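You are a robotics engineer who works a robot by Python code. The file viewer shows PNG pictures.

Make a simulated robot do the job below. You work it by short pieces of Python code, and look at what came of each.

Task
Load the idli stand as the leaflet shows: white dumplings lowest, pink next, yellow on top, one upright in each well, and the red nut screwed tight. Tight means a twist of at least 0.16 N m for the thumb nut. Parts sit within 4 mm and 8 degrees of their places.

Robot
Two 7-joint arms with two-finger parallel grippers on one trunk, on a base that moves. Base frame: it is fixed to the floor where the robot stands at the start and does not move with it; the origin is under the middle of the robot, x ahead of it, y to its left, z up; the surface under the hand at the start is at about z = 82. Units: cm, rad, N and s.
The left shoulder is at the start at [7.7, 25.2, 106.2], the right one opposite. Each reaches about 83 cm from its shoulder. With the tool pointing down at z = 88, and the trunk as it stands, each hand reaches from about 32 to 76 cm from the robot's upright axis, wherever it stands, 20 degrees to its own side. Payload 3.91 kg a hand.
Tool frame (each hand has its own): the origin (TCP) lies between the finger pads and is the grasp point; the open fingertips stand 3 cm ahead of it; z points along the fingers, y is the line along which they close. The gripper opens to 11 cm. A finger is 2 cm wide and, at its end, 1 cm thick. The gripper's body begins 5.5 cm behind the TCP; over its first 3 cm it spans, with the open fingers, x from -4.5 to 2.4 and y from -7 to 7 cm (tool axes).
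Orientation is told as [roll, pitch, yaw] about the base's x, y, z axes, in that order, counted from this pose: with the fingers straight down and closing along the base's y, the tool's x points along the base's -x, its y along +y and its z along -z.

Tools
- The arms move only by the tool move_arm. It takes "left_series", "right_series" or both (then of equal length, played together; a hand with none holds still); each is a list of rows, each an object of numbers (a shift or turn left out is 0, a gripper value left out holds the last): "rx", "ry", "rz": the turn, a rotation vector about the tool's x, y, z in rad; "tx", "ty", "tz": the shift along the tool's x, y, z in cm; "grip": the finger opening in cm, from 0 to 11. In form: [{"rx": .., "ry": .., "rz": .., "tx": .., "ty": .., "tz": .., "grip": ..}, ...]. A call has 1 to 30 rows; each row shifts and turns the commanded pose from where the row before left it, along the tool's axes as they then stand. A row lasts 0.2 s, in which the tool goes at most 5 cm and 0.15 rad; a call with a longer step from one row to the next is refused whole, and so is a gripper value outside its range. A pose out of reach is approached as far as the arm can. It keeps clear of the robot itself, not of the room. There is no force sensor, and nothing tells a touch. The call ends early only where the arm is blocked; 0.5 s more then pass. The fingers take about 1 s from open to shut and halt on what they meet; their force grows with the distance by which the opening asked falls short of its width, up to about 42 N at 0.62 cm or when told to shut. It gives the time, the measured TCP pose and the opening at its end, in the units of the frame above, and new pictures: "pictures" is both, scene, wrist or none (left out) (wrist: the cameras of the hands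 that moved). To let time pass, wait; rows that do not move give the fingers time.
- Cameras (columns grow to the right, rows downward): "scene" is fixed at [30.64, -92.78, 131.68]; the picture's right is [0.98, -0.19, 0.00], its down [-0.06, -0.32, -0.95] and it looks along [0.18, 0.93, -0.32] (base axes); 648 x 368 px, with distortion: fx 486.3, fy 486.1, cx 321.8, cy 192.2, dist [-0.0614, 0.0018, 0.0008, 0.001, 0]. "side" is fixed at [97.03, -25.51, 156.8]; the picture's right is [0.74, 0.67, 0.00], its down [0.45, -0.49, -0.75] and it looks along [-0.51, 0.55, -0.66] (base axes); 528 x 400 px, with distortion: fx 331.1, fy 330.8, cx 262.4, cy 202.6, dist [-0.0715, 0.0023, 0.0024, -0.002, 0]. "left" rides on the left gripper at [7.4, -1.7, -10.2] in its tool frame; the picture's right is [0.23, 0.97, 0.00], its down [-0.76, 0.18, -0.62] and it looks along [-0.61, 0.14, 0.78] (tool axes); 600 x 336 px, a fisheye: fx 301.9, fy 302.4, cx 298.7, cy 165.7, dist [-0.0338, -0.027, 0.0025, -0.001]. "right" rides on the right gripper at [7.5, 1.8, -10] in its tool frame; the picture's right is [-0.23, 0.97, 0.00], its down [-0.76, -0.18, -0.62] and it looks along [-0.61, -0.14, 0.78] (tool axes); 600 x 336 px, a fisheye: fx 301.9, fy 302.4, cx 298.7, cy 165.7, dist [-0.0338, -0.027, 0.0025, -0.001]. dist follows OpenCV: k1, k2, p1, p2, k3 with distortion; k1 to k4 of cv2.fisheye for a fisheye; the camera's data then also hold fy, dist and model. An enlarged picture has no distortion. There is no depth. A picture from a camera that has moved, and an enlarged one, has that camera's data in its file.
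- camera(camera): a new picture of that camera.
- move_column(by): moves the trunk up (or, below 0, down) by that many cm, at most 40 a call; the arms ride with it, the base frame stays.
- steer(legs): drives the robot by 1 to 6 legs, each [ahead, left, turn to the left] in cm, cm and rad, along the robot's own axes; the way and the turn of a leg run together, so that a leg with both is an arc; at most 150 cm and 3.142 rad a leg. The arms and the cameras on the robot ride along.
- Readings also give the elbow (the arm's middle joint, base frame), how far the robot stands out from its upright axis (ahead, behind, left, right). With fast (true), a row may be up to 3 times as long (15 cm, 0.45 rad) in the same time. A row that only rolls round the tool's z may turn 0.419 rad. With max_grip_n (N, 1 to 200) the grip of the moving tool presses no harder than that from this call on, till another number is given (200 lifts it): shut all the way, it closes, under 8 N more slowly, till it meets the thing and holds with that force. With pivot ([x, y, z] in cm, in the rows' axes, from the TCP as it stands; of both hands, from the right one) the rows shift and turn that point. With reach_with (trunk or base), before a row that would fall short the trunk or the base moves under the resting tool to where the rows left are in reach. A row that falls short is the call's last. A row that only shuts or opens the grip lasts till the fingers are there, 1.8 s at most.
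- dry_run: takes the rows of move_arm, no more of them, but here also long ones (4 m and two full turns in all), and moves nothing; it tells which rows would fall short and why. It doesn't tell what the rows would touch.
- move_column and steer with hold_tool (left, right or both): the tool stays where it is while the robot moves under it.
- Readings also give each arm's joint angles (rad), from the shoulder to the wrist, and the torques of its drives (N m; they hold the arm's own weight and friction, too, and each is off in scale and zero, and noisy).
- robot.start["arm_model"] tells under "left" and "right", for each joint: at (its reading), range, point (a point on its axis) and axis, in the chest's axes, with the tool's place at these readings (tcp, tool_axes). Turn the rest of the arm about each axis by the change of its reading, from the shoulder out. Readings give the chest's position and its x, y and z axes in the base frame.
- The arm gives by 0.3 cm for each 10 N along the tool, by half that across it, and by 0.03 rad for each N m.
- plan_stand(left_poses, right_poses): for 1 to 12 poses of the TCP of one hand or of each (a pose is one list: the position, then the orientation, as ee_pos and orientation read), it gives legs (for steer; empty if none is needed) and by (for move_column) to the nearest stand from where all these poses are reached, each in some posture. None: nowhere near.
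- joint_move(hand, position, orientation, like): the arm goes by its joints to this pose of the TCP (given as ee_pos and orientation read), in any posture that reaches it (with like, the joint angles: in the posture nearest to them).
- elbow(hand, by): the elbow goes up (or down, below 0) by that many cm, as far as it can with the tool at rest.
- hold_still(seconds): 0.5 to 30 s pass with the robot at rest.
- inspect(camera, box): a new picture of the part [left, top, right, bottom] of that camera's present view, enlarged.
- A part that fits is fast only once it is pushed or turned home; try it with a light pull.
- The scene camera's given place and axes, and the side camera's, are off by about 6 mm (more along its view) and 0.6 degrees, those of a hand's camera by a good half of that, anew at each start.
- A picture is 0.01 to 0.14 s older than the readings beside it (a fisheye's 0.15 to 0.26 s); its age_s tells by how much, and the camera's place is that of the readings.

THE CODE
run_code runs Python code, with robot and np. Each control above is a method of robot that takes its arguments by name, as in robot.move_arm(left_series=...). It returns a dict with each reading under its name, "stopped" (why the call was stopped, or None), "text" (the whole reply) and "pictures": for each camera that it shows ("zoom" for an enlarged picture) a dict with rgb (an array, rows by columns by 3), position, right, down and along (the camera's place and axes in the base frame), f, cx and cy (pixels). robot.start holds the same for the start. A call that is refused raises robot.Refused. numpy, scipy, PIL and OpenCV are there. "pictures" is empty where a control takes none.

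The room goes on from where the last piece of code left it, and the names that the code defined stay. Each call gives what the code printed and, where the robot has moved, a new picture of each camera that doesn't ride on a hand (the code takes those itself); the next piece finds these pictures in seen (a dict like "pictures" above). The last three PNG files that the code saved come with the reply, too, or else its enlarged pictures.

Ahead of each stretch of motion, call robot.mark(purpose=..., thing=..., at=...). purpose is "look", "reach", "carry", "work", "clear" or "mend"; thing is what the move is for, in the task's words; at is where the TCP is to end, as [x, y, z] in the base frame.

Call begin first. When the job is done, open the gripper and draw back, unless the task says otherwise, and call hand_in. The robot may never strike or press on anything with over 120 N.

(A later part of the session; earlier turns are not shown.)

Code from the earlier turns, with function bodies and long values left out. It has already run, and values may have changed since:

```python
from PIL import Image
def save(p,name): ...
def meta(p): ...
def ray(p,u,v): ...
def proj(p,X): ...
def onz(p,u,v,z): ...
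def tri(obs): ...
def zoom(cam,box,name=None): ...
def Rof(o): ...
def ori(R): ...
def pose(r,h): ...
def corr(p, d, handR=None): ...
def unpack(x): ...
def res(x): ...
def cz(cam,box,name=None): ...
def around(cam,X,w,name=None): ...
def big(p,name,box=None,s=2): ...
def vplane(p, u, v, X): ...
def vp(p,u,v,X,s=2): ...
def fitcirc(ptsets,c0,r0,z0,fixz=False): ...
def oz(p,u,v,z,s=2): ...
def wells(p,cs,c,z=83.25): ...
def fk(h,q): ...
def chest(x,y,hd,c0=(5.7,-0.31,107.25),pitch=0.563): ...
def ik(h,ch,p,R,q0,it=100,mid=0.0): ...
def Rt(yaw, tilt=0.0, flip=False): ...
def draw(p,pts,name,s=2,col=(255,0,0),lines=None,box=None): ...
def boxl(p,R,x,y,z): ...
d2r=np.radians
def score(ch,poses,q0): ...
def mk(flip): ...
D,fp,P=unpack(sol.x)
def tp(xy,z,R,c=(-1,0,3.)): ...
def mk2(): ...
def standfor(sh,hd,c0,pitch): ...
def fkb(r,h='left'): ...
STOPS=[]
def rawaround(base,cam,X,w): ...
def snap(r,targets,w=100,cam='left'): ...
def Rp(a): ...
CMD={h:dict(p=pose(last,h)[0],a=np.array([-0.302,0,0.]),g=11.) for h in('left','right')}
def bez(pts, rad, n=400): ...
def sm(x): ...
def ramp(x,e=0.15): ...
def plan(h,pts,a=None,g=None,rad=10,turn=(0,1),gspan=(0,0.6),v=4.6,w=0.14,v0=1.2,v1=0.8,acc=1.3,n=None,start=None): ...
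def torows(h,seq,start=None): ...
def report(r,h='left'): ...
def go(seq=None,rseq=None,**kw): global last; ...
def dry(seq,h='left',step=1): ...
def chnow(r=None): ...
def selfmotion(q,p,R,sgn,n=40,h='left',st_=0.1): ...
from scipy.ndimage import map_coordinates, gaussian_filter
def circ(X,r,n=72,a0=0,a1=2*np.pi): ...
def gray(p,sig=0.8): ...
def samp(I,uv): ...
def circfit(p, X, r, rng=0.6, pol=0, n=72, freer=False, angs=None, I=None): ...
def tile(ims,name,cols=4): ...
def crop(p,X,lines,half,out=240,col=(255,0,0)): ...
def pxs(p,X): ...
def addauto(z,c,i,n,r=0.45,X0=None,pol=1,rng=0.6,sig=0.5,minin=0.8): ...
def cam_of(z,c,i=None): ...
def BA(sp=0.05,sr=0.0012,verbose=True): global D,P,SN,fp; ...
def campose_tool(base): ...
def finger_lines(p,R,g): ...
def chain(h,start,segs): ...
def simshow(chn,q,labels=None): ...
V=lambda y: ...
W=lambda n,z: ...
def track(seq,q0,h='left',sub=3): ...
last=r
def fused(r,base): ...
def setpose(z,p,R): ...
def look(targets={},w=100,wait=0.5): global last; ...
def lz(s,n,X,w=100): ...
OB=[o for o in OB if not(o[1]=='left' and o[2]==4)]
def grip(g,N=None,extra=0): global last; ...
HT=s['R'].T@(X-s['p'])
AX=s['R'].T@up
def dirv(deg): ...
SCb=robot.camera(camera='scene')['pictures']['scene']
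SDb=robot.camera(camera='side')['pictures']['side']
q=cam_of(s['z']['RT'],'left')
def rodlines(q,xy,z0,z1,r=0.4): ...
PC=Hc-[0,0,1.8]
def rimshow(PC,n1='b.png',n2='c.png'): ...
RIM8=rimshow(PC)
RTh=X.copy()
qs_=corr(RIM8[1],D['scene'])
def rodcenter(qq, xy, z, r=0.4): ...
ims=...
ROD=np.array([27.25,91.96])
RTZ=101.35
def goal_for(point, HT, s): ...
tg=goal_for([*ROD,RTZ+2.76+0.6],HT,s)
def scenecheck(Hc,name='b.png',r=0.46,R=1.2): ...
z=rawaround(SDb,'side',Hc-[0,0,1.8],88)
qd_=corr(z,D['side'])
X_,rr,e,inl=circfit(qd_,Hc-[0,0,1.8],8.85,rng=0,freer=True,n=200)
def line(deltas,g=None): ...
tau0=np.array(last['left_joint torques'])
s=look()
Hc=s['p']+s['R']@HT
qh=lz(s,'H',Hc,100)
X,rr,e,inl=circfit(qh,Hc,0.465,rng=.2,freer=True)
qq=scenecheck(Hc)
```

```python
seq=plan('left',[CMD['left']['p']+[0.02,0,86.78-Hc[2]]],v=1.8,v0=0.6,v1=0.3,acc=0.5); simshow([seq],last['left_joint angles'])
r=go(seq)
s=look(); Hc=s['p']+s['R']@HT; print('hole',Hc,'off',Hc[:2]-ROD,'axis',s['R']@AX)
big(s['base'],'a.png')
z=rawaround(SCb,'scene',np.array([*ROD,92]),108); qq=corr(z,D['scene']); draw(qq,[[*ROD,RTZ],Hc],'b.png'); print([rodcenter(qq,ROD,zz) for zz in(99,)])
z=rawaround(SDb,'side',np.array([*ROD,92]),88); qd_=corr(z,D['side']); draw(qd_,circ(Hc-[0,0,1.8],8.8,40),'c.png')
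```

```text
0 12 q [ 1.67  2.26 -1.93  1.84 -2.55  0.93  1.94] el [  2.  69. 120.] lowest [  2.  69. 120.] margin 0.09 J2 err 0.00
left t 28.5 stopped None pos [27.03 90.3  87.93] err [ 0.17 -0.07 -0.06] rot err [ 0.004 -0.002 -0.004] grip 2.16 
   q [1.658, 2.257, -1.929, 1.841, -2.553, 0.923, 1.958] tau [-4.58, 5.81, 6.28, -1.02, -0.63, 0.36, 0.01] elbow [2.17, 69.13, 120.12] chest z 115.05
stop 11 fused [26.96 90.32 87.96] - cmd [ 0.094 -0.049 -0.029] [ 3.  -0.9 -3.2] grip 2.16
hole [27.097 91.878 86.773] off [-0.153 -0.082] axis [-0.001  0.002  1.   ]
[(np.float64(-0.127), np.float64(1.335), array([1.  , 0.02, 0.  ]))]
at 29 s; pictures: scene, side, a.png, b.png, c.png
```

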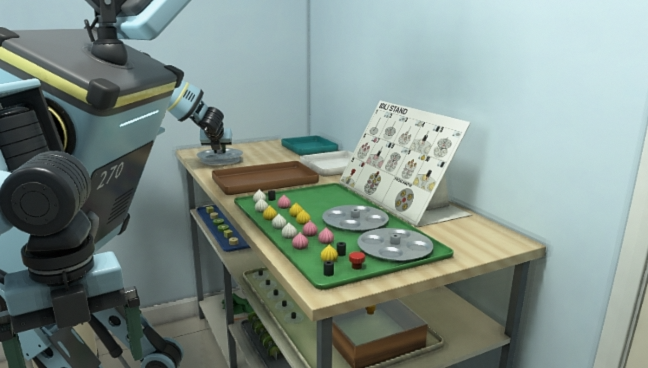

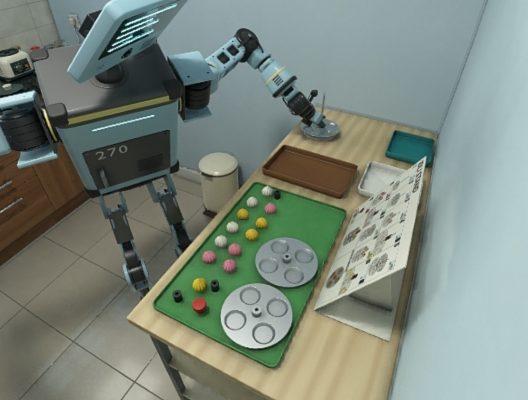

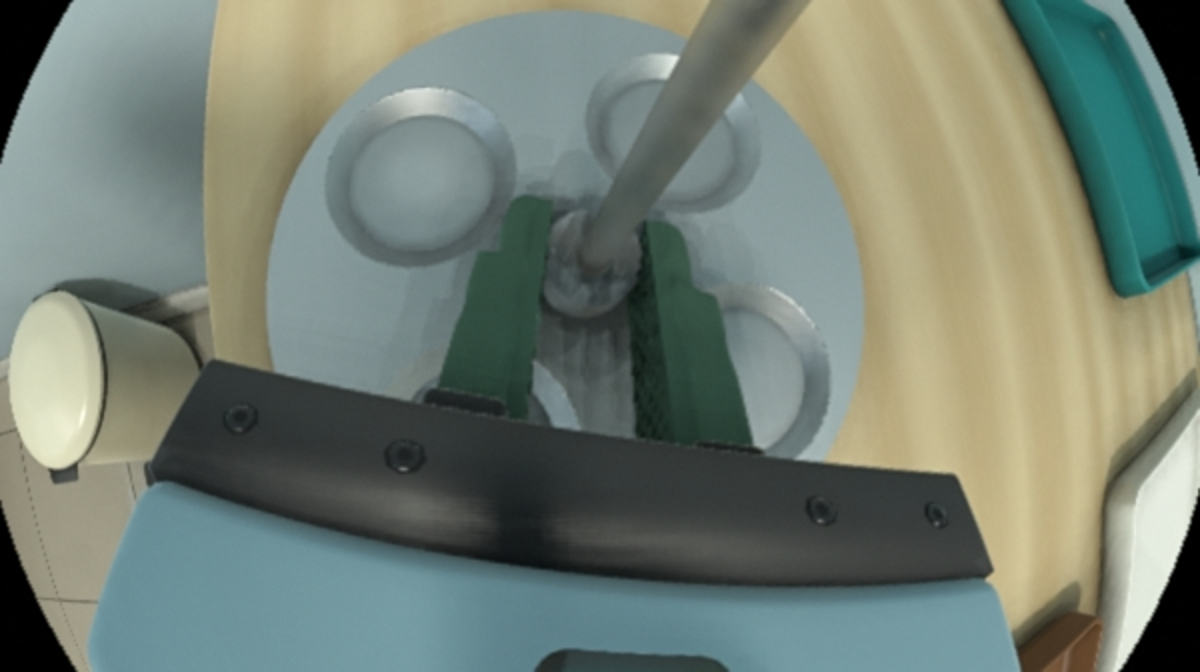

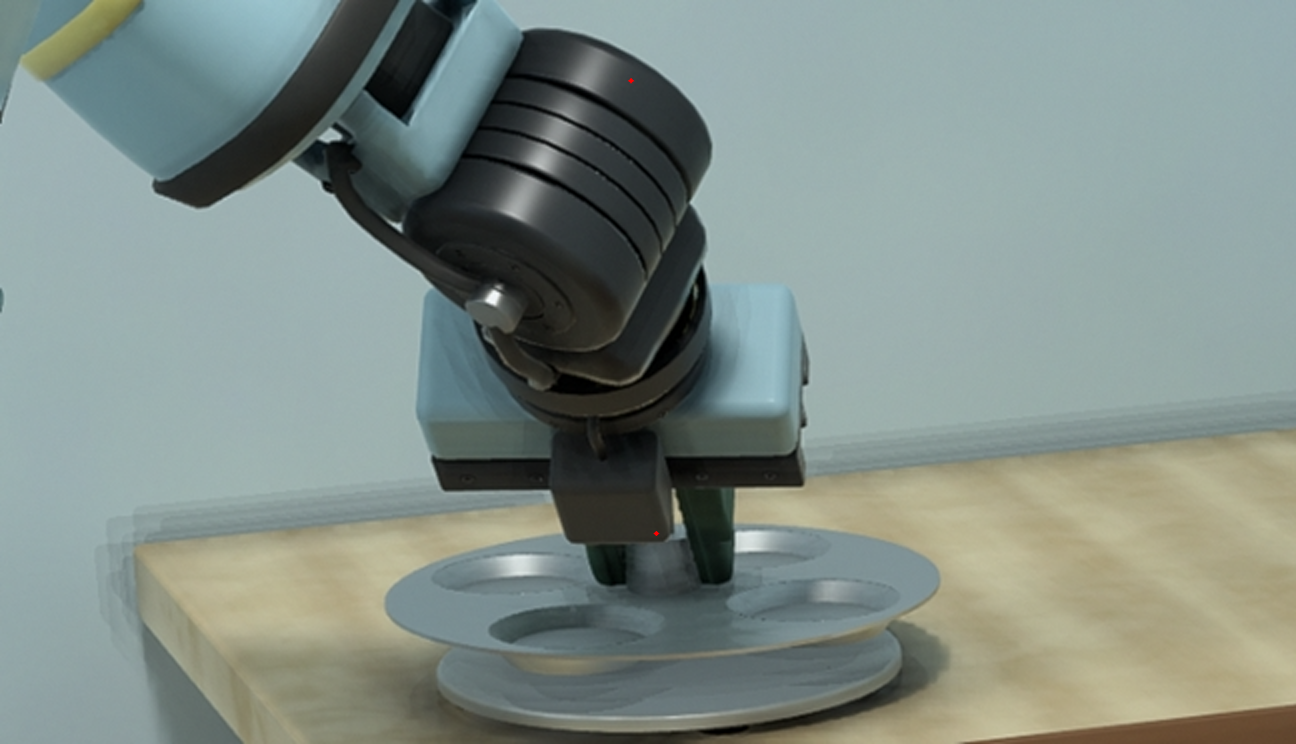

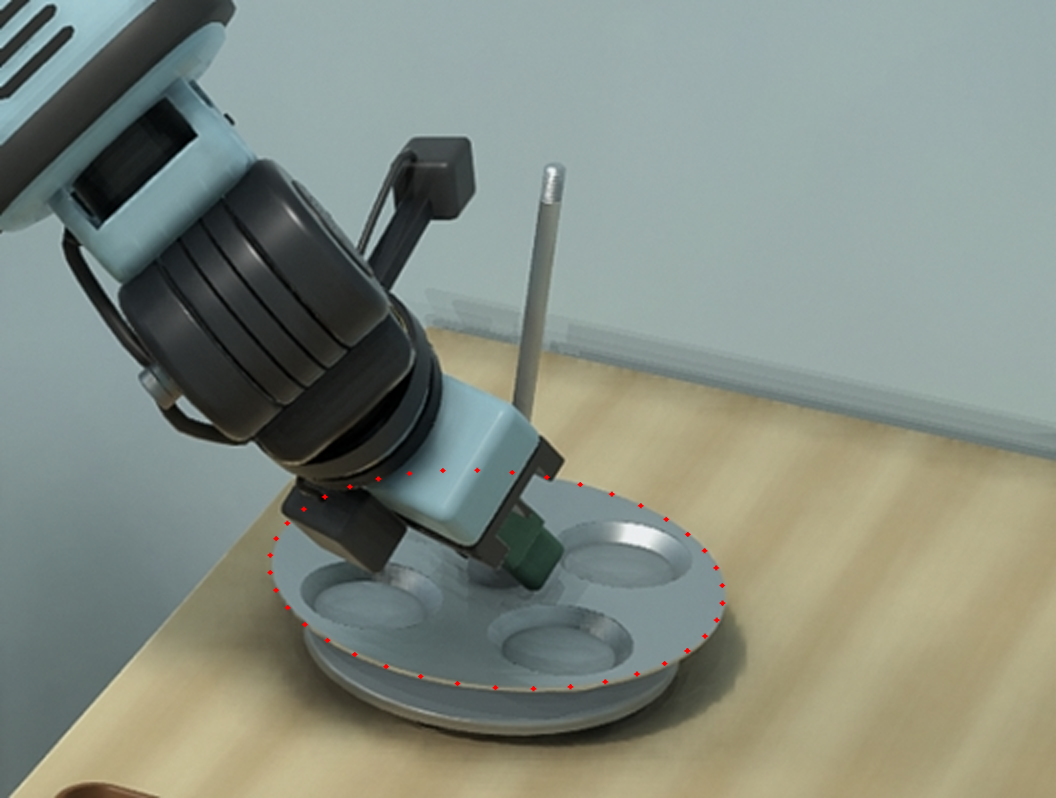

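```python
robot.mark(purpose='clear',thing='first plate',at=[float(x) for x in CMD['left']['p']])
r=grip(4.2)
s=look(); 
def armgeo(r=None,q=None):
    cp,cR=chnow(r); q=(r or last)['left_joint angles'] if q is None else q
    p,R,pts,ax=fk('left',q); return cp+cR@p,cR@R,cp+pts@cR.T,ax@cR.T
def ring(c,ax,r,n=40):
    ax=ax/np.linalg.norm(ax); u=np.cross(ax,[0.1,0.2,1]);u/=np.linalg.norm(u); v=np.cross(ax,u); t=np.linspace(0,2*np.pi,n)[:,None]
    return c+r*(np.cos(t)*u+np.sin(t)*v)
p_,R_,pts,ax=armgeo(); Wc=p_-19*R_[:,2]; fa=-ax[4] if (pts[3]-Wc)@ax[4]<0 else ax[4]
L=[ring(Wc+k*ax[5],ax[5],4.3) for k in(-4,4)]+[ring(Wc+k*fa,fa,5.0) for k in(7,12)]+[ring(p_-k*R_[:,2],R_[:,2],3.6) for k in(11,13)]+[np.array([Wc-6*ax[5],Wc+6*ax[5]])]
z=rawaround(SCb,'scene',Wc+2*fa,120); draw(corr(z,D['scene']),[Wc],'a.png',lines=L)
z=rawaround(SDb,'side',Wc+2*fa,100); draw(corr(z,D['side']),[Wc],'b.png',lines=L)
# wells as seen by the hand camera
ZP1=83.97+0.96
for an in(60.5,150.5,-29.5):
    X0=np.array([*ROD,ZP1])+5.4*dirv(an); qq=lz(s,'w%d'%an,X0,130)
    X,rr,e,inl=circfit(qq,X0,2.73,rng=.3,freer=True,n=120); X2,rr2,e2,inl2=circfit(qq,X0-[0,0,.6],2.15,rng=.3,freer=True,n=120); print(an,(X-X0).round(2),round(rr,3),round(inl,2),(X2-X0).round(2),round(rr2,3),round(inl2,2))
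qq=lz(s,'H',Hc,100); draw(qq,None,'c.png',s=1,lines=[circ(Hc,1.2)])
```

```text
left t 29.6 stopped None pos [27.04 90.3  87.95] err [ 0.18 -0.07 -0.04] rot err [ 0.004 -0.002 -0.004] grip 4.17 
   q [1.656, 2.255, -1.929, 1.84, -2.552, 0.923, 1.957] tau [-5.36, 6.21, 6.15, -1.37, -0.45, 0.13, -0.08] elbow [2.17, 69.13, 120.12] chest z 115.06
stop 12 fused [26.99 90.33 87.96] - cmd [ 0.124 -0.044 -0.03 ] [ 2.9 -1.  -4. ] grip 4.17
60.5 [-0.1 -0.1  0. ] 2.735 0.72 [-0.09 -0.08 -0.6 ] 2.143 0.56
150.5 [-0.11 -0.09  0.  ] 2.733 0.73 [-0.1  -0.08 -0.6 ] 2.141 0.61
-29.5 [-0.11 -0.11  0.  ] 2.746 0.58 [-0.11 -0.1  -0.6 ] 2.144 0.49
at 30 s; pictures: scene, side, a.png, b.png, c.png
```

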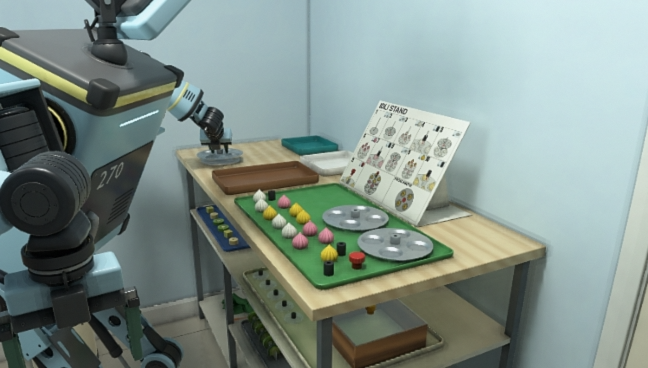

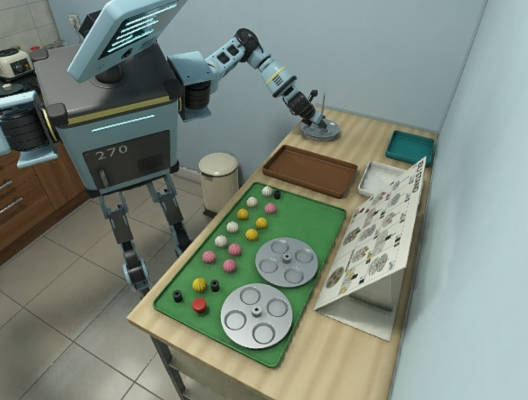

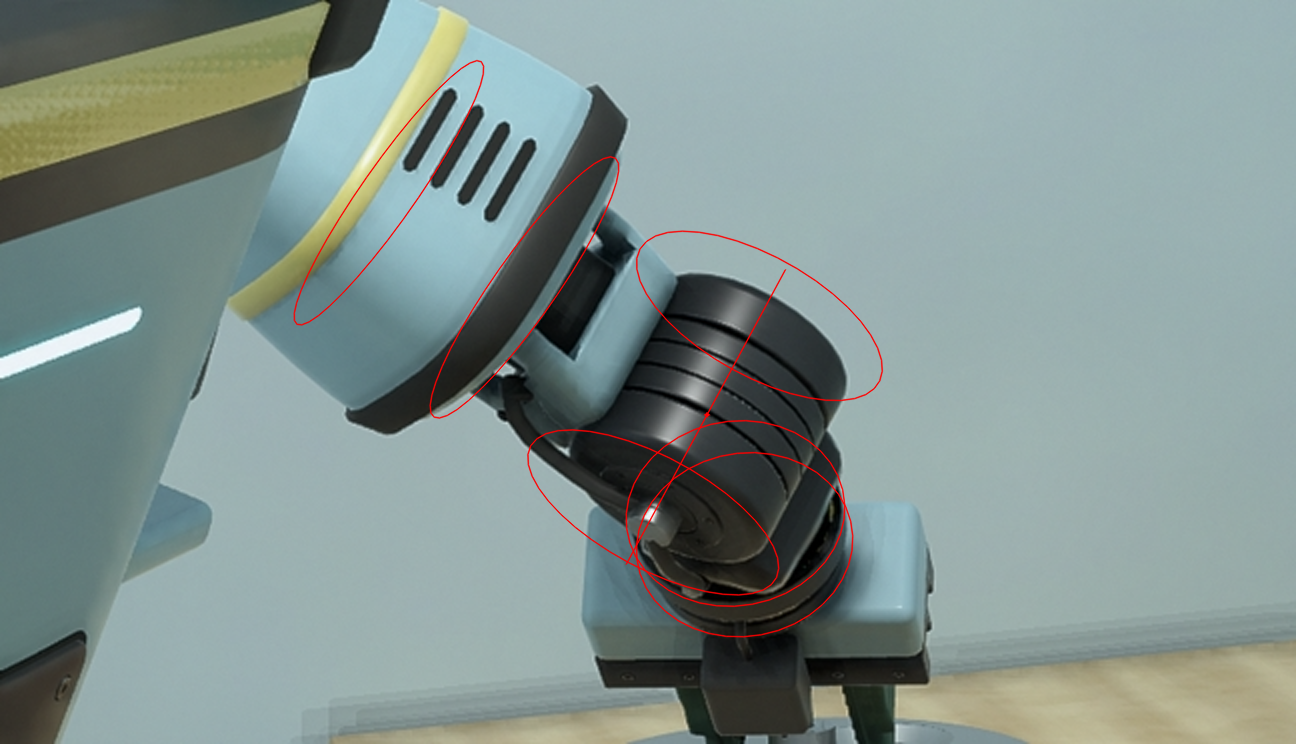

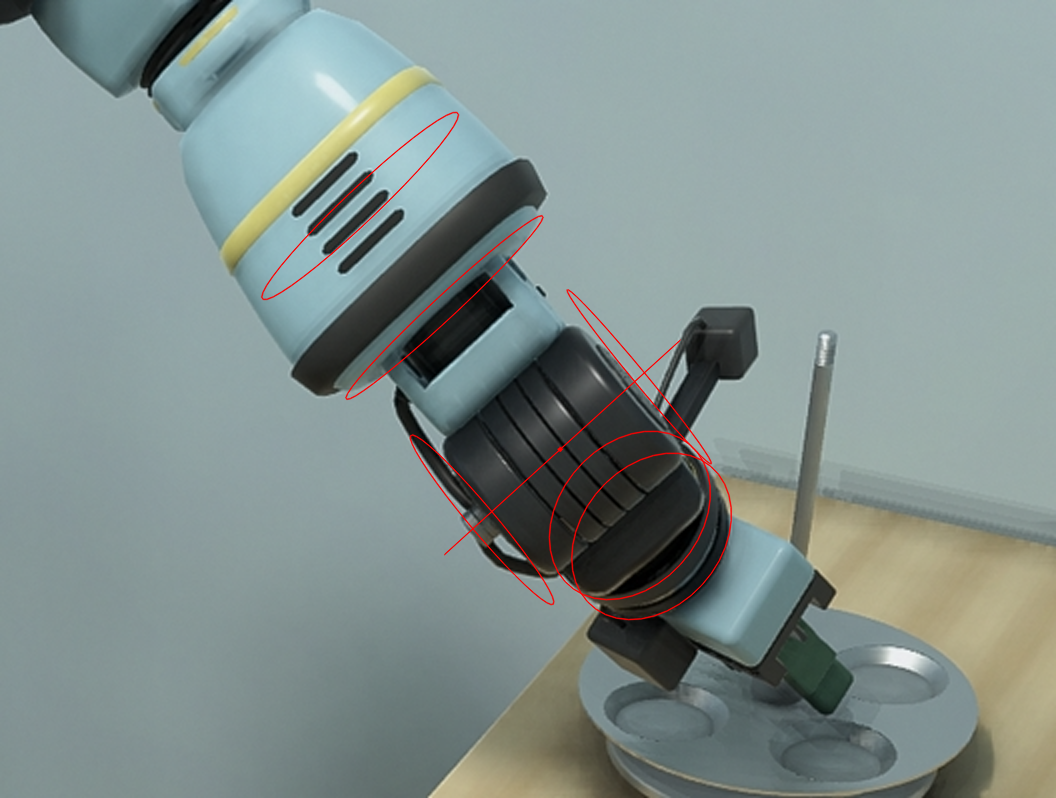

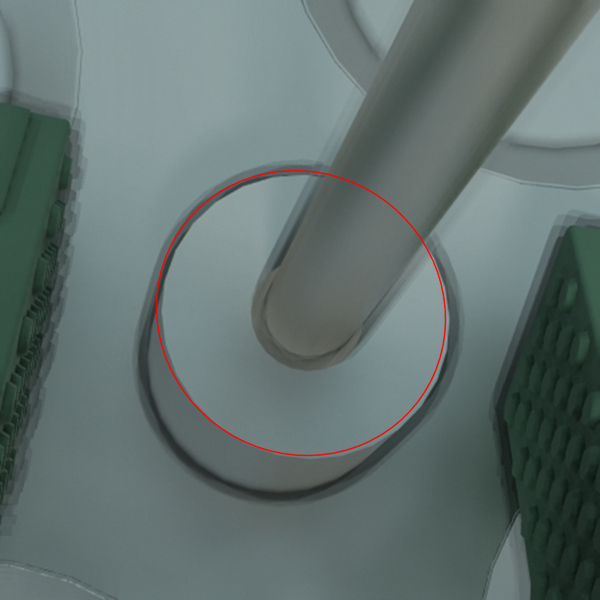

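```python
def sbox(Q,lo,hi):
    c=(np.array(lo)+hi)/2;h=(np.array(hi)-lo)/2; d=np.abs(Q-c)-h
    return np.linalg.norm(np.maximum(d,0),axis=1)+np.minimum(d.max(1),0)
def scyl(Q,a,b,r):
    a=np.array(a,float);b=np.array(b,float);L=np.linalg.norm(b-a);u=(b-a)/L; t=(Q-a)@u; d=np.stack([np.linalg.norm(Q-a-t[:,None]*u,axis=1)-r,np.abs(t-L/2)-L/2],1)
    return np.linalg.norm(np.maximum(d,0),axis=1)+np.minimum(d.max(1),0)
def handsdf(X,p,R,g,q=None,held=None):
    Q=(X-p)@R; A=Q.copy(); A[:,1]=np.abs(A[:,1]); h=g/2
    parts={'tip':sbox(A,(-1,h,0.8),(1,h+1,3)),'finger':sbox(A,(-1,h,-3.5),(1,h+1.5,0.8)),'mount':sbox(A,(-1.3,h-.2,-5.5),(1.3,h+1.7,-3.5)),
      'body':sbox(A,(-2.4,-1,-10),(2.4,6.1,-5.5)),'box':sbox(A,(-4.5,-2,-10),(-2.4,1.85,-6.2)),'wrist':scyl(Q,(0,0,-15.5),(0,0,-10),3.5),
      'cam':np.linalg.norm(Q-[8.3,-1.9,-11.4],axis=1)-2.1,'bracket':scyl(Q,(3,-.7,-12.8),(8,-1.8,-12),.8)}
    if held is not None: parts['held']=scyl(Q,held[0],held[1],held[2])
    if q is not None:
        _,_,pts,ax=armgeo(q=q); Wc=p-19*R[:,2]; fa=-ax[4] if (pts[3]-Wc)@ax[4]<0 else ax[4]
        parts['drum']=scyl(X,Wc-3.3*ax[5],Wc+3.3*ax[5],3.8); parts['cap']=scyl(X,Wc-4.8*ax[5],Wc+4.8*ax[5],1.3)
        parts['link']=scyl(X,Wc,Wc+7*fa,3.9); parts['cover']=scyl(X,Wc+6.8*fa,Wc+17*fa,6.9); parts['fore']=scyl(X,Wc+17*fa,pts[3],5.5)
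        parts['elbow']=np.linalg.norm(X-pts[3],axis=1)-6
    return parts
PROF=[(0,1.3),(.5,1.8),(1.1,1.92),(1.6,1.8),(2.1,1.6),(2.9,.85),(3.7,.17)]
def solid(xy,z0,prof,n=24): return np.concatenate([circ([xy[0],xy[1],z0+z],r,n) for z,r in prof])
def segpts(a,b,n=40): return np.linspace(np.array(a,float),np.array(b,float),n)
ZT=82.27
def platepts(xy,z0): return solid(xy,z0,[(.96,r) for r in(8.85,8,7,6,5,4,3,2)]+[(2.76,1.2),(1.9,1.2)],48)
OBST={}
for n in P:
    if n[:2]=='PL':
        if n!='PL1': OBST[n]=platepts(P[n],ZT)
    elif n[0] in'WPY': OBST[n]=solid(P[n],ZT,PROF)
    elif n[0]=='K': OBST[n]=solid(P[n],ZT,[(z,1.1) for z in(0,.7,1.3,2,2.6)])
OBST['N']=solid(P['N'],ZT,[(0,1.05),(1,1.05),(1.7,1.73),(2.75,1.73)])
OBST['rod']=solid(ROD,0,[(z,.4) for z in np.linspace(84,RTZ,45)],12)
OBST['L1']=platepts(ROD,83.97)
bt=[(24.3,67.9,85.2),(54.3,77,85.2),(60.4,58.1,85.2),(29.2,50.2,85.2)]
OBST['brown']=np.concatenate([segpts(bt[i],bt[(i+1)%4]) for i in range(4)])
OBST['leaflet']=np.concatenate([segpts(np.array([66,57,82.])*(1-t)+t*np.array([80.2,60,108.4]),np.array([77.5,17,82.])*(1-t)+t*np.array([91.8,20,108.6]),20) for t in np.linspace(0,1,14)])
def clearance(seq,skip=(),held=None,q0=None,start=None,sub=3,arm=True,top=3):
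    c=start or CMD['left']; Qs=[x[0] for x in track(seq,q0 if q0 is not None else last['left_joint angles'])] if arm else [None]*len(seq)
    nm=[n for n in OBST if n not in skip]; X=np.concatenate([OBST[n] for n in nm]); ids=np.concatenate([[k]*len(OBST[n]) for k,n in enumerate(nm)]); best={}
    for i,s_ in enumerate(seq):
        for t in np.arange(1,sub+1)/sub:
            p=c['p']*(1-t)+t*s_['p']+OFFC; R=Rp(c['a']*(1-t)+t*s_['a']); g=max(c['g']*(1-t)+t*s_['g'],0) if held is None else 2*held[3]
            m=np.linalg.norm(X-p,axis=1)<50
            for part,d in handsdf(X[m],p,R,g,Qs[i] if t==1 else None,held).items():
                if len(d)==0: continue
                k=d.argmin(); key=(part,nm[ids[m][k]])
                if key not in best or d[k]<best[key][0]: best[key]=(d[k],i)
        c=s_
    o=sorted(best.items(),key=lambda kv:kv[1][0])
    if top: print('   clear:',', '.join('%s-%s %.2f @%d'%(k[0],k[1],v[0],v[1]) for k,v in o[:top]))
    return o[0][1][0]
OFFC=np.array([0.1,-0.05,0])
def bestyaw(n,z,g=5.2,yaws=range(-60,91,10),tilt=0):
    out=[]
    for y in yaws:
        X=np.concatenate([OBST[k] for k in OBST if k!=n]); R=Rp([d2r(y),tilt,-np.pi])
        out.append((y,round(float(min(d.min() for d in handsdf(X,np.array([*P[n][:2],z]),R,g).values())),1)))
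    return out
ZG=ZT+0.62+3
for n in('W1','W2','W3','W4'): print(n,P[n].round(2),bestyaw(n,ZG))
p0=CMD['left']['p']; bk=-Rp(CMD['left']['a'])[:,2]
pre=W('W1',ZG+4.5)-OFFC
seq=plan('left',[p0+13*bk,np.array([40,58,99]),pre+[0,0,6],pre],a=V(16),g=5.2,rad=[6,12,(10,6)],turn=(0.12,0.92),gspan=(.3,.8),v0=0.8)
simshow([seq],last['left_joint angles']); clearance(seq,top=6); dry(seq)
save(s['base'],'a.png')
```

```text
W1 [38.98 42.51 85.89] [(-60, -0.4), (-50, -0.4), (-40, 0.0), (-30, 0.5), (-20, 1.0), (-10, 1.5), (0, 2.0), (10, 2.0), (20, 2.0), (30, 2.1), (40, 1.6), (50, 1.1), (60, 0.6), (70, 0.1), (80, -0.4), (90, -0.4)]
W2 [38.92 34.88 85.89] [(-60, 1.2), (-50, 1.3), (-40, 1.6), (-30, 2.0), (-20, 1.5), (-10, 1.2), (0, 1.0), (10, 1.1), (20, 1.1), (30, 1.0), (40, 1.1), (50, 1.4), (60, 1.9), (70, 1.6), (80, 1.3), (90, 1.2)]
W3 [42.52 22.18 85.89] [(-60, 1.1), (-50, 1.2), (-40, 1.5), (-30, 1.9), (-20, 1.4), (-10, 1.0), (0, 0.9), (10, 1.0), (20, 1.0), (30, 0.9), (40, 1.0), (50, 1.3), (60, 1.8), (70, 1.6), (80, 1.2), (90, 1.1)]
W4 [44.28 15.78 85.89] [(-60, -0.0), (-50, 0.3), (-40, 0.8), (-30, 1.4), (-20, 1.4), (-10, 1.1), (0, 0.9), (10, 1.0), (20, 1.0), (30, 0.9), (40, 1.0), (50, 0.9), (60, 0.3), (70, -0.0), (80, -0.1), (90, -0.2)]
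0 17 q [ 1.18  1.6  -0.92  2.41 -1.7   1.42  1.41] el [ 23.  69. 114.] lowest [ 23.  69. 114.] margin 0.07 J2 err 0.00
   clear: tip-L1 0.61 @0, finger-L1 1.62 @0, finger-rod 1.90 @0, tip-rod 1.94 @1, cam-rod 2.67 @0, tip-W1 2.81 @16
17 every row is in reach
at 30 s; pictures: scene, side, a.png
```

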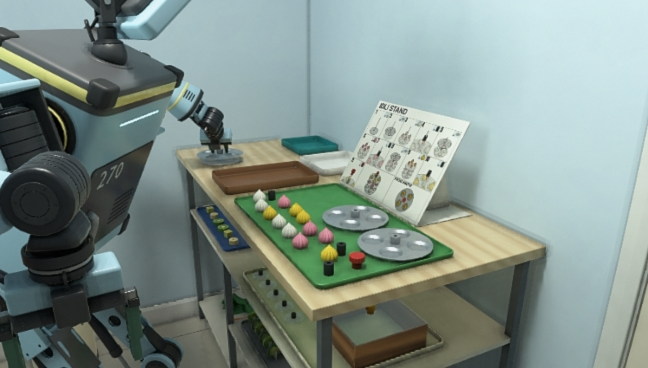

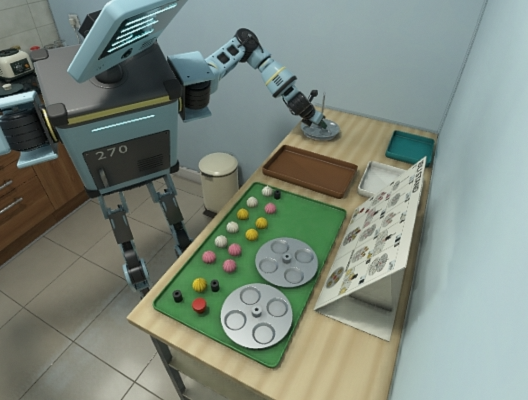

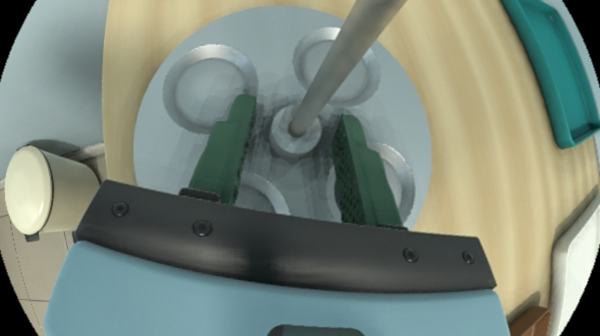

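```python
robot.mark(purpose='reach',thing='white dumpling',at=[float(x) for x in W('W1',ZG)])
r=go(seq)
s=look()
def tipfit(s,n,X0,rng=0.35,w=100):
    q=lz(s,n,np.array(X0)-[0,0,1.2],w); X,rr,e,inl=circfit(q,X0,0.16,rng=rng,n=36); return q,X,inl
def dumpdraw(q,X,out=400,half=2.8):
    b=np.array(X)-[0,0,3.68]
    return crop(q,b+[0,0,2],[circ(X,.16,10),circ(b+[0,0,1.1],1.92,40)],half*pxs(q,X),out)
q,X,inl=tipfit(s,'W1',P['W1']); print(X-P['W1'],inl)
Image.fromarray(dumpdraw(q,X,900)).save('a.png'); big(s['base'],'b.png')
z=rawaround(SCb,'scene',np.array([*ROD,90]),108); qq=corr(z,D['scene']); print([rodcenter(qq,ROD,zz) for zz in(99,94,89)]); draw(qq,circ([*ROD,ZP1],8.85,40),'c.png')
z=rawaround(SDb,'side',np.array([*ROD,92]),88); qd_=corr(z,D['side']); print([rodcenter(qd_,ROD,zz) for zz in(99,94,89)])
```

```text
left t 34.0 stopped None pos [38.79 42.51 90.39] err [-0.09 -0.05  0.  ] rot err [0.003 0.003 0.   ] grip 5.17 
   q [1.203, 1.597, -0.948, 2.405, -1.705, 1.426, 1.405] tau [6.43, 7.4, 5.93, 1.26, -0.08, -0.01, 0.02] elbow [23.24, 68.6, 114.25] chest z 115.31
stop 13 fused [38.87 42.5  90.46] - cmd [-0.014 -0.058  0.073] [ 3.3  2.4 -1.1] grip 5.17
[0.325 0.104 0.   ] 0.3888888888888889
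[(np.float64(0.033), np.float64(0.785), array([1.  , 0.02, 0.  ])), (np.float64(0.03), np.float64(0.78), array([1.  , 0.02, 0.  ])), (np.float64(0.018), np.float64(0.775), array([1.  , 0.02, 0.  ]))]
[(np.float64(0.025), np.float64(0.78), array([0.86, 0.51, 0.  ])), (np.float64(0.015), np.float64(0.79), array([0.86, 0.51, 0.  ])), (np.float64(0.0), np.float64(0.79), array([0.86, 0.51, 0.  ]))]
at 34 s; pictures: scene, side, a.png, b.png, c.png
```

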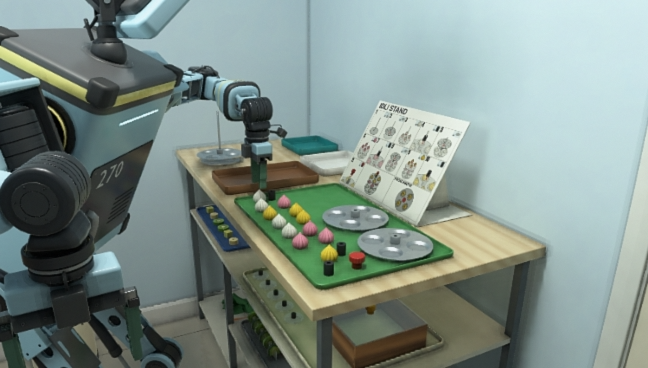

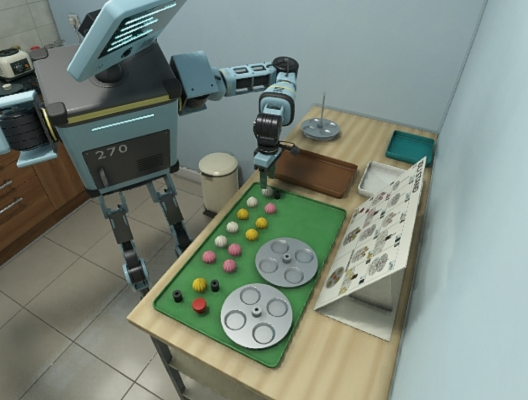

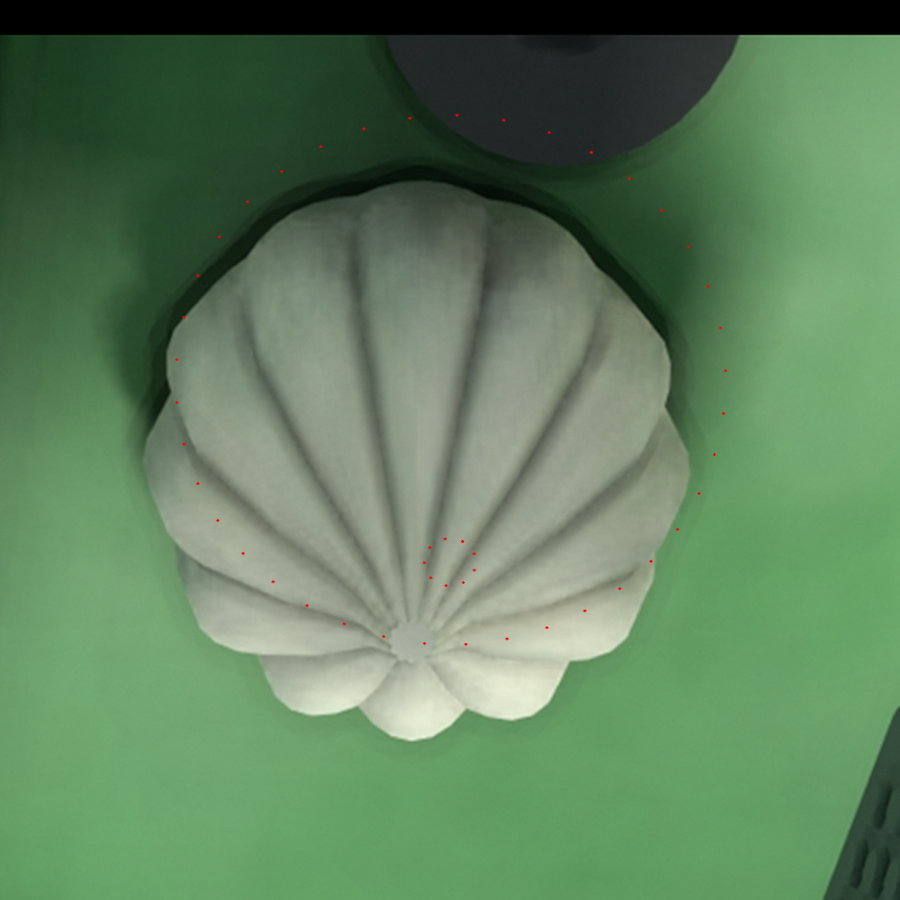

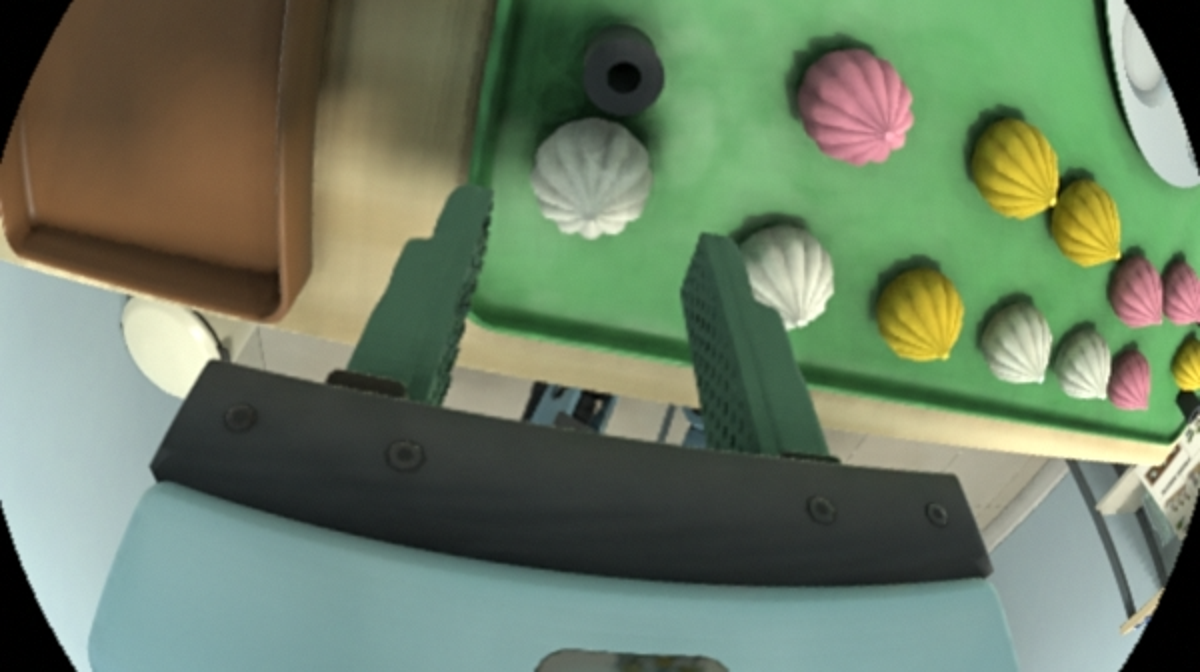

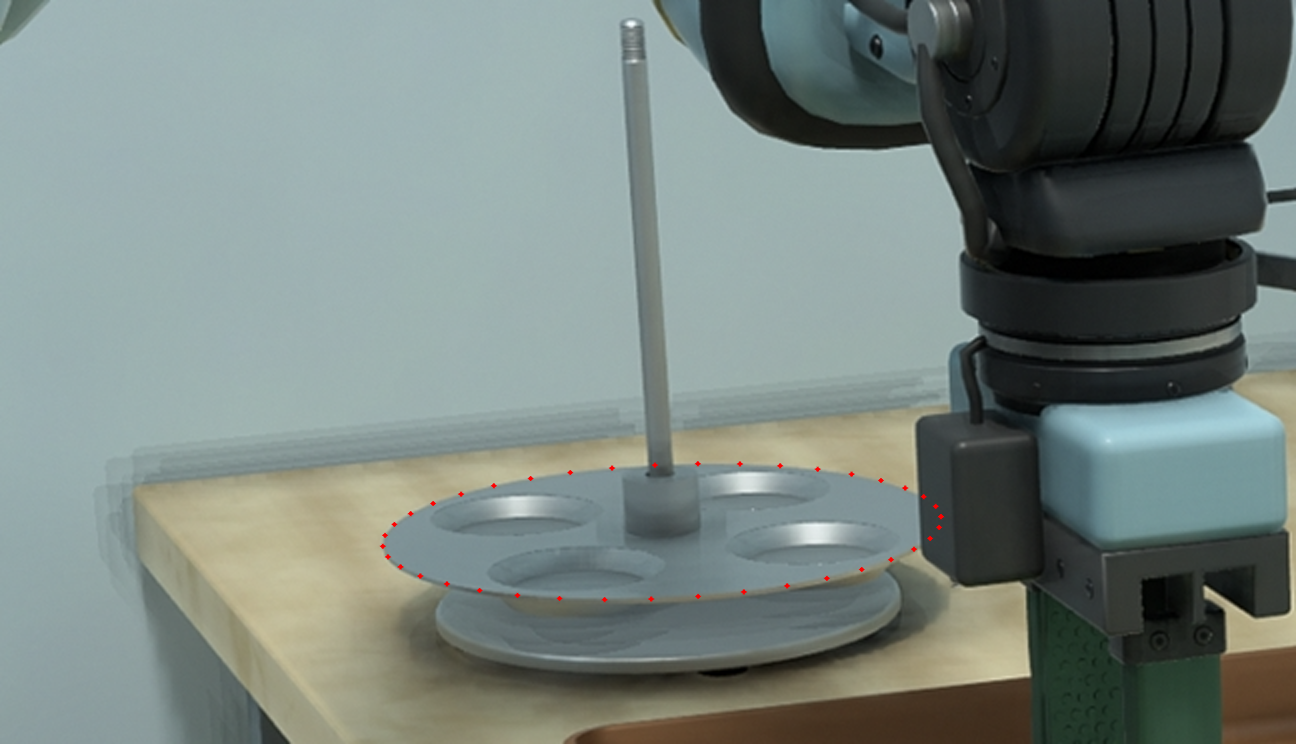

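```python
def apex(q,X0,rad=0.75):
    I=gaussian_filter(np.log(q['rgb'].astype(float).mean(2)+8),1.0); gy,gx=np.gradient(I); c=proj(q,X0)[0]; sc=pxs(q,X0)
    vv,uu=np.mgrid[:I.shape[0],:I.shape[1]]; mag=np.hypot(gx,gy)+1e-9; nx,ny=gx/mag,gy/mag
    for it,k in enumerate([.35,.3,.25,.2,.15,.12,.1,.08,.08,.08]):
        dx,dy=uu-c[0],vv-c[1]; d=np.hypot(dx,dy); m=(d<rad*sc)&(d>0.15*sc)
        e=(nx*dx+ny*dy)[m]; w=np.minimum(mag[m],np.percentile(mag[m],85))**2/(1+(e/(k*sc))**2)**2
        N=np.stack([nx[m],ny[m]],1); c=c+np.linalg.solve((N*w[:,None]).T@N,(N*(w*e)[:,None]).sum(0))
    return c,float((w.sum()/(np.minimum(mag[m],np.percentile(mag[m],85))**2).sum()))
def tipfit(s,n,X0,w=100,AH=0.1):
    q=lz(s,n,np.array(X0)-[0,0,1.2],w); c,sc=apex(q,np.array(X0)+[0,0,AH]); X=onz(q,*c,X0[2]+AH)-[0,0,AH]; return q,X,sc
q,X,sc=tipfit(s,'W1',P['W1']); print(X-P['W1'],sc)
q2,X2,sc=tipfit(s,'P1',P['P1']); print(X2-P['P1'],sc)
q3,X3,sc=tipfit(s,'Y1',P['Y1']); print(X3-P['Y1'],sc)
tile([dumpdraw(q,X),dumpdraw(q2,X2),dumpdraw(q3,X3)],'a.png',3)
lz(s,'K1',P['K1']); print(addauto(s['z']['K1'],'left',s['i'],'K1'),P['K1'])
```

```text
[-0.255  0.062  0.   ] 0.40382221989250033
[-0.189  0.066  0.   ] 0.422520932955201
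[-0.178  0.117  0.   ] 0.4580798621166631
(np.True_, array([42.404, 43.575, 84.794]), np.float64(0.4653797223069915), 0.8611111111111112) [42.606 43.546 84.794]
at 34 s; pictures: a.png
```

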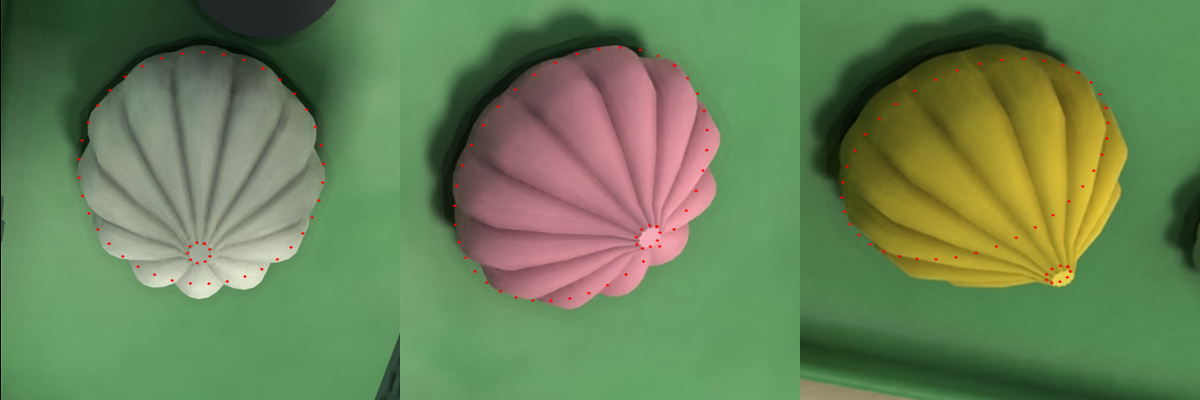

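```python
def descend_to(s,tcp,g=None,v=2.4,v1=0.5):
    tg=np.array(tcp)-(s['p']-s['cmd']['p']); p0=CMD['left']['p']
    return go(plan('left',[np.array([tg[0],tg[1],p0[2]-0.55*(p0[2]-tg[2])]),tg],g=g,gspan=(0,1),rad=1.5,v=v,v0=0.8,v1=v1))
def pickdump(n,s,X):
    global DT,ZB
    descend_to(s,[X[0],X[1],ZG]); grip(0,8)
    s2=look(wait=0); q,X2,sc=tipfit(s2,'D',X); DT=s2['R'].T@(X2-s2['p']); ZB=s2['p'][2]-ZT
    print('tip in tool',DT.round(2),'moved',(X2-X).round(2),'score',round(sc,2),'TCP above base',round(ZB,2)); OBST.pop(n,None)
    return q,X2
q,X2=pickdump('W1',s,X)
z=rawaround(SCb,'scene',P['W1'],100); qq=corr(z,D['scene'])
tile([dumpdraw(q,X2,600,3.5),crop(qq,P['W1']-[0,0,1.5],[circ([*X2[:2],ZT+1.1],1.92,30)],4*pxs(qq,X2),600)],'a.png',2)
```

```text
left t 35.6 stopped None pos [38.69 42.45 86.23] err [-0.05 -0.18  0.41] rot err [ 0.011  0.001 -0.003] grip 5.17 
   q [1.121, 1.553, -1.009, 2.374, -1.834, 1.356, 1.428] tau [3.93, 6.87, 2.99, 1.31, 0.12, -0.4, 0.01] elbow [23.8, 68.42, 112.92] chest z 115.26
left t 37.1 stopped None pos [38.79 42.83 86.34] err [0.05 0.2  0.52] rot err [ 0.016  0.002 -0.001] grip 3.65 
   q [1.119, 1.562, -1.009, 2.377, -1.836, 1.353, 1.426] tau [4.21, 4.41, 3.79, 2.44, 0.3, -1.89, 0.05] elbow [23.79, 68.57, 112.98] chest z 115.33
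stop 14 fused [38.79 42.79 86.35] - cmd [0.046 0.153 0.536] [15.3 -0.3 -0.5] grip 3.65
tip in tool [-0.14 -0.07  0.46] moved [-0.09  0.25  0.  ] score 0.38 TCP above base 4.08
at 37 s; pictures: scene, side, a.png
```

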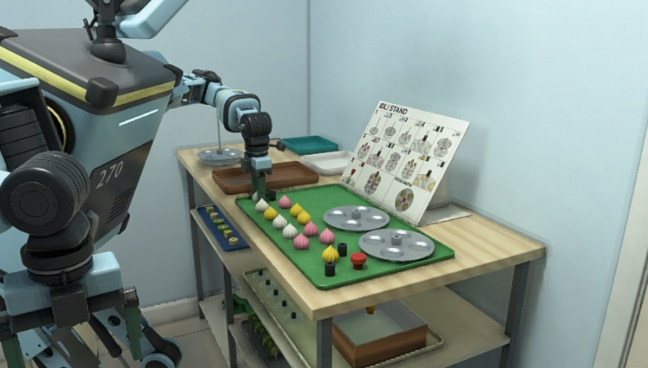

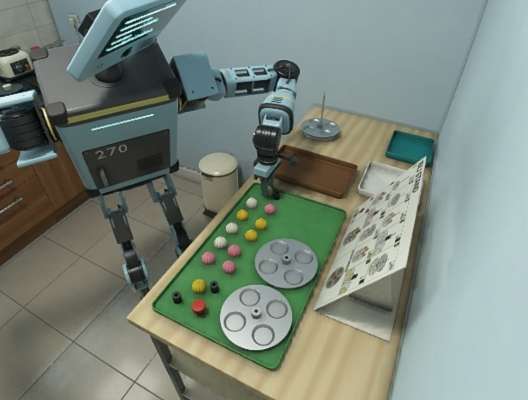

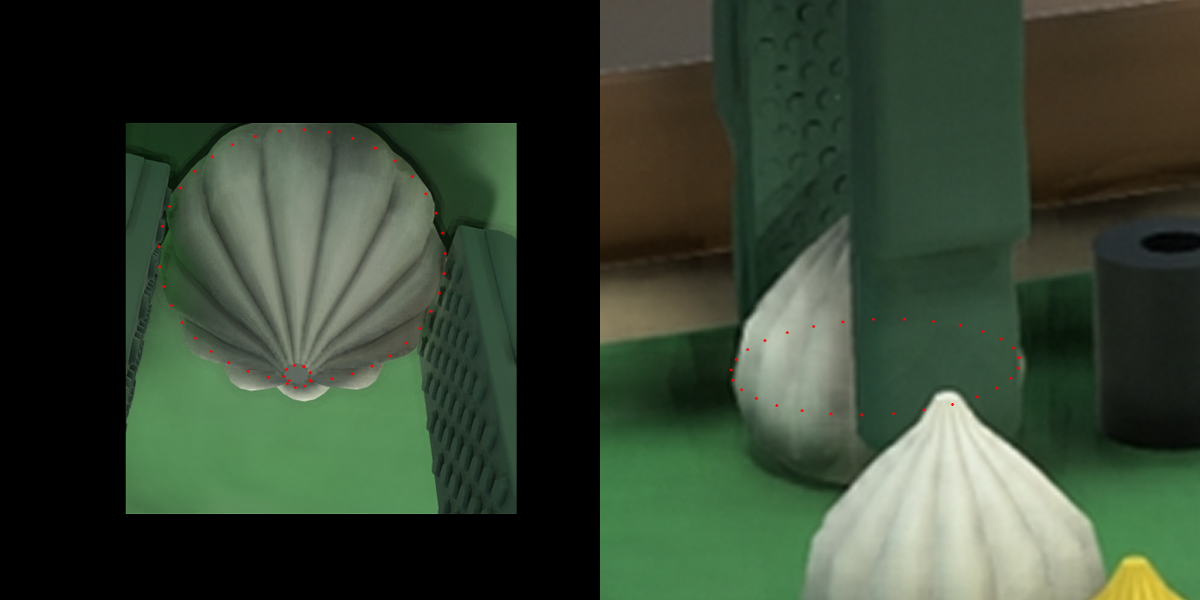

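```python
s=STOPS[-1]; big(s['base'],'a.png')
z=rawaround(SDb,'side',P['W1'],88); qd_=corr(z,D['side']); draw(qd_,[P[n] for n in('W2','P1','K1','Y1','Y2')],'b.png',lines=finger_lines(s['p'],s['R'],3.65))
def remeasure(nms,cams_=('side','scene')):
    for n in nms:
        ob=[]
        for c in cams_:
            qq=corr(rawaround(SDb if c=='side' else SCb,c,P[n],88 if c=='side' else 108),D[c])
            X,rr,e,inl=circfit(qq,P[n],0.455,rng=1.3,pol=1); print(n,c,(X-P[n]).round(2),round(inl,2))
remeasure(['K1','PL2','PL3','K3'])
```

```text
K1 side [ 0.11 -0.35  0.  ] 1.0
K1 scene [ 0.09 -0.47  0.  ] 1.0
PL2 side [ 0.18 -0.38  0.  ] 1.0
PL2 scene [ 0.14 -0.41  0.  ] 1.0
PL3 side [ 0.21 -0.37  0.  ] 1.0
PL3 scene [ 0.16 -0.39  0.  ] 1.0
K3 side [ 0.2  -0.39  0.  ] 1.0
K3 scene [ 0.18 -0.39  0.  ] 1.0
at 37 s; pictures: a.png, b.png
```

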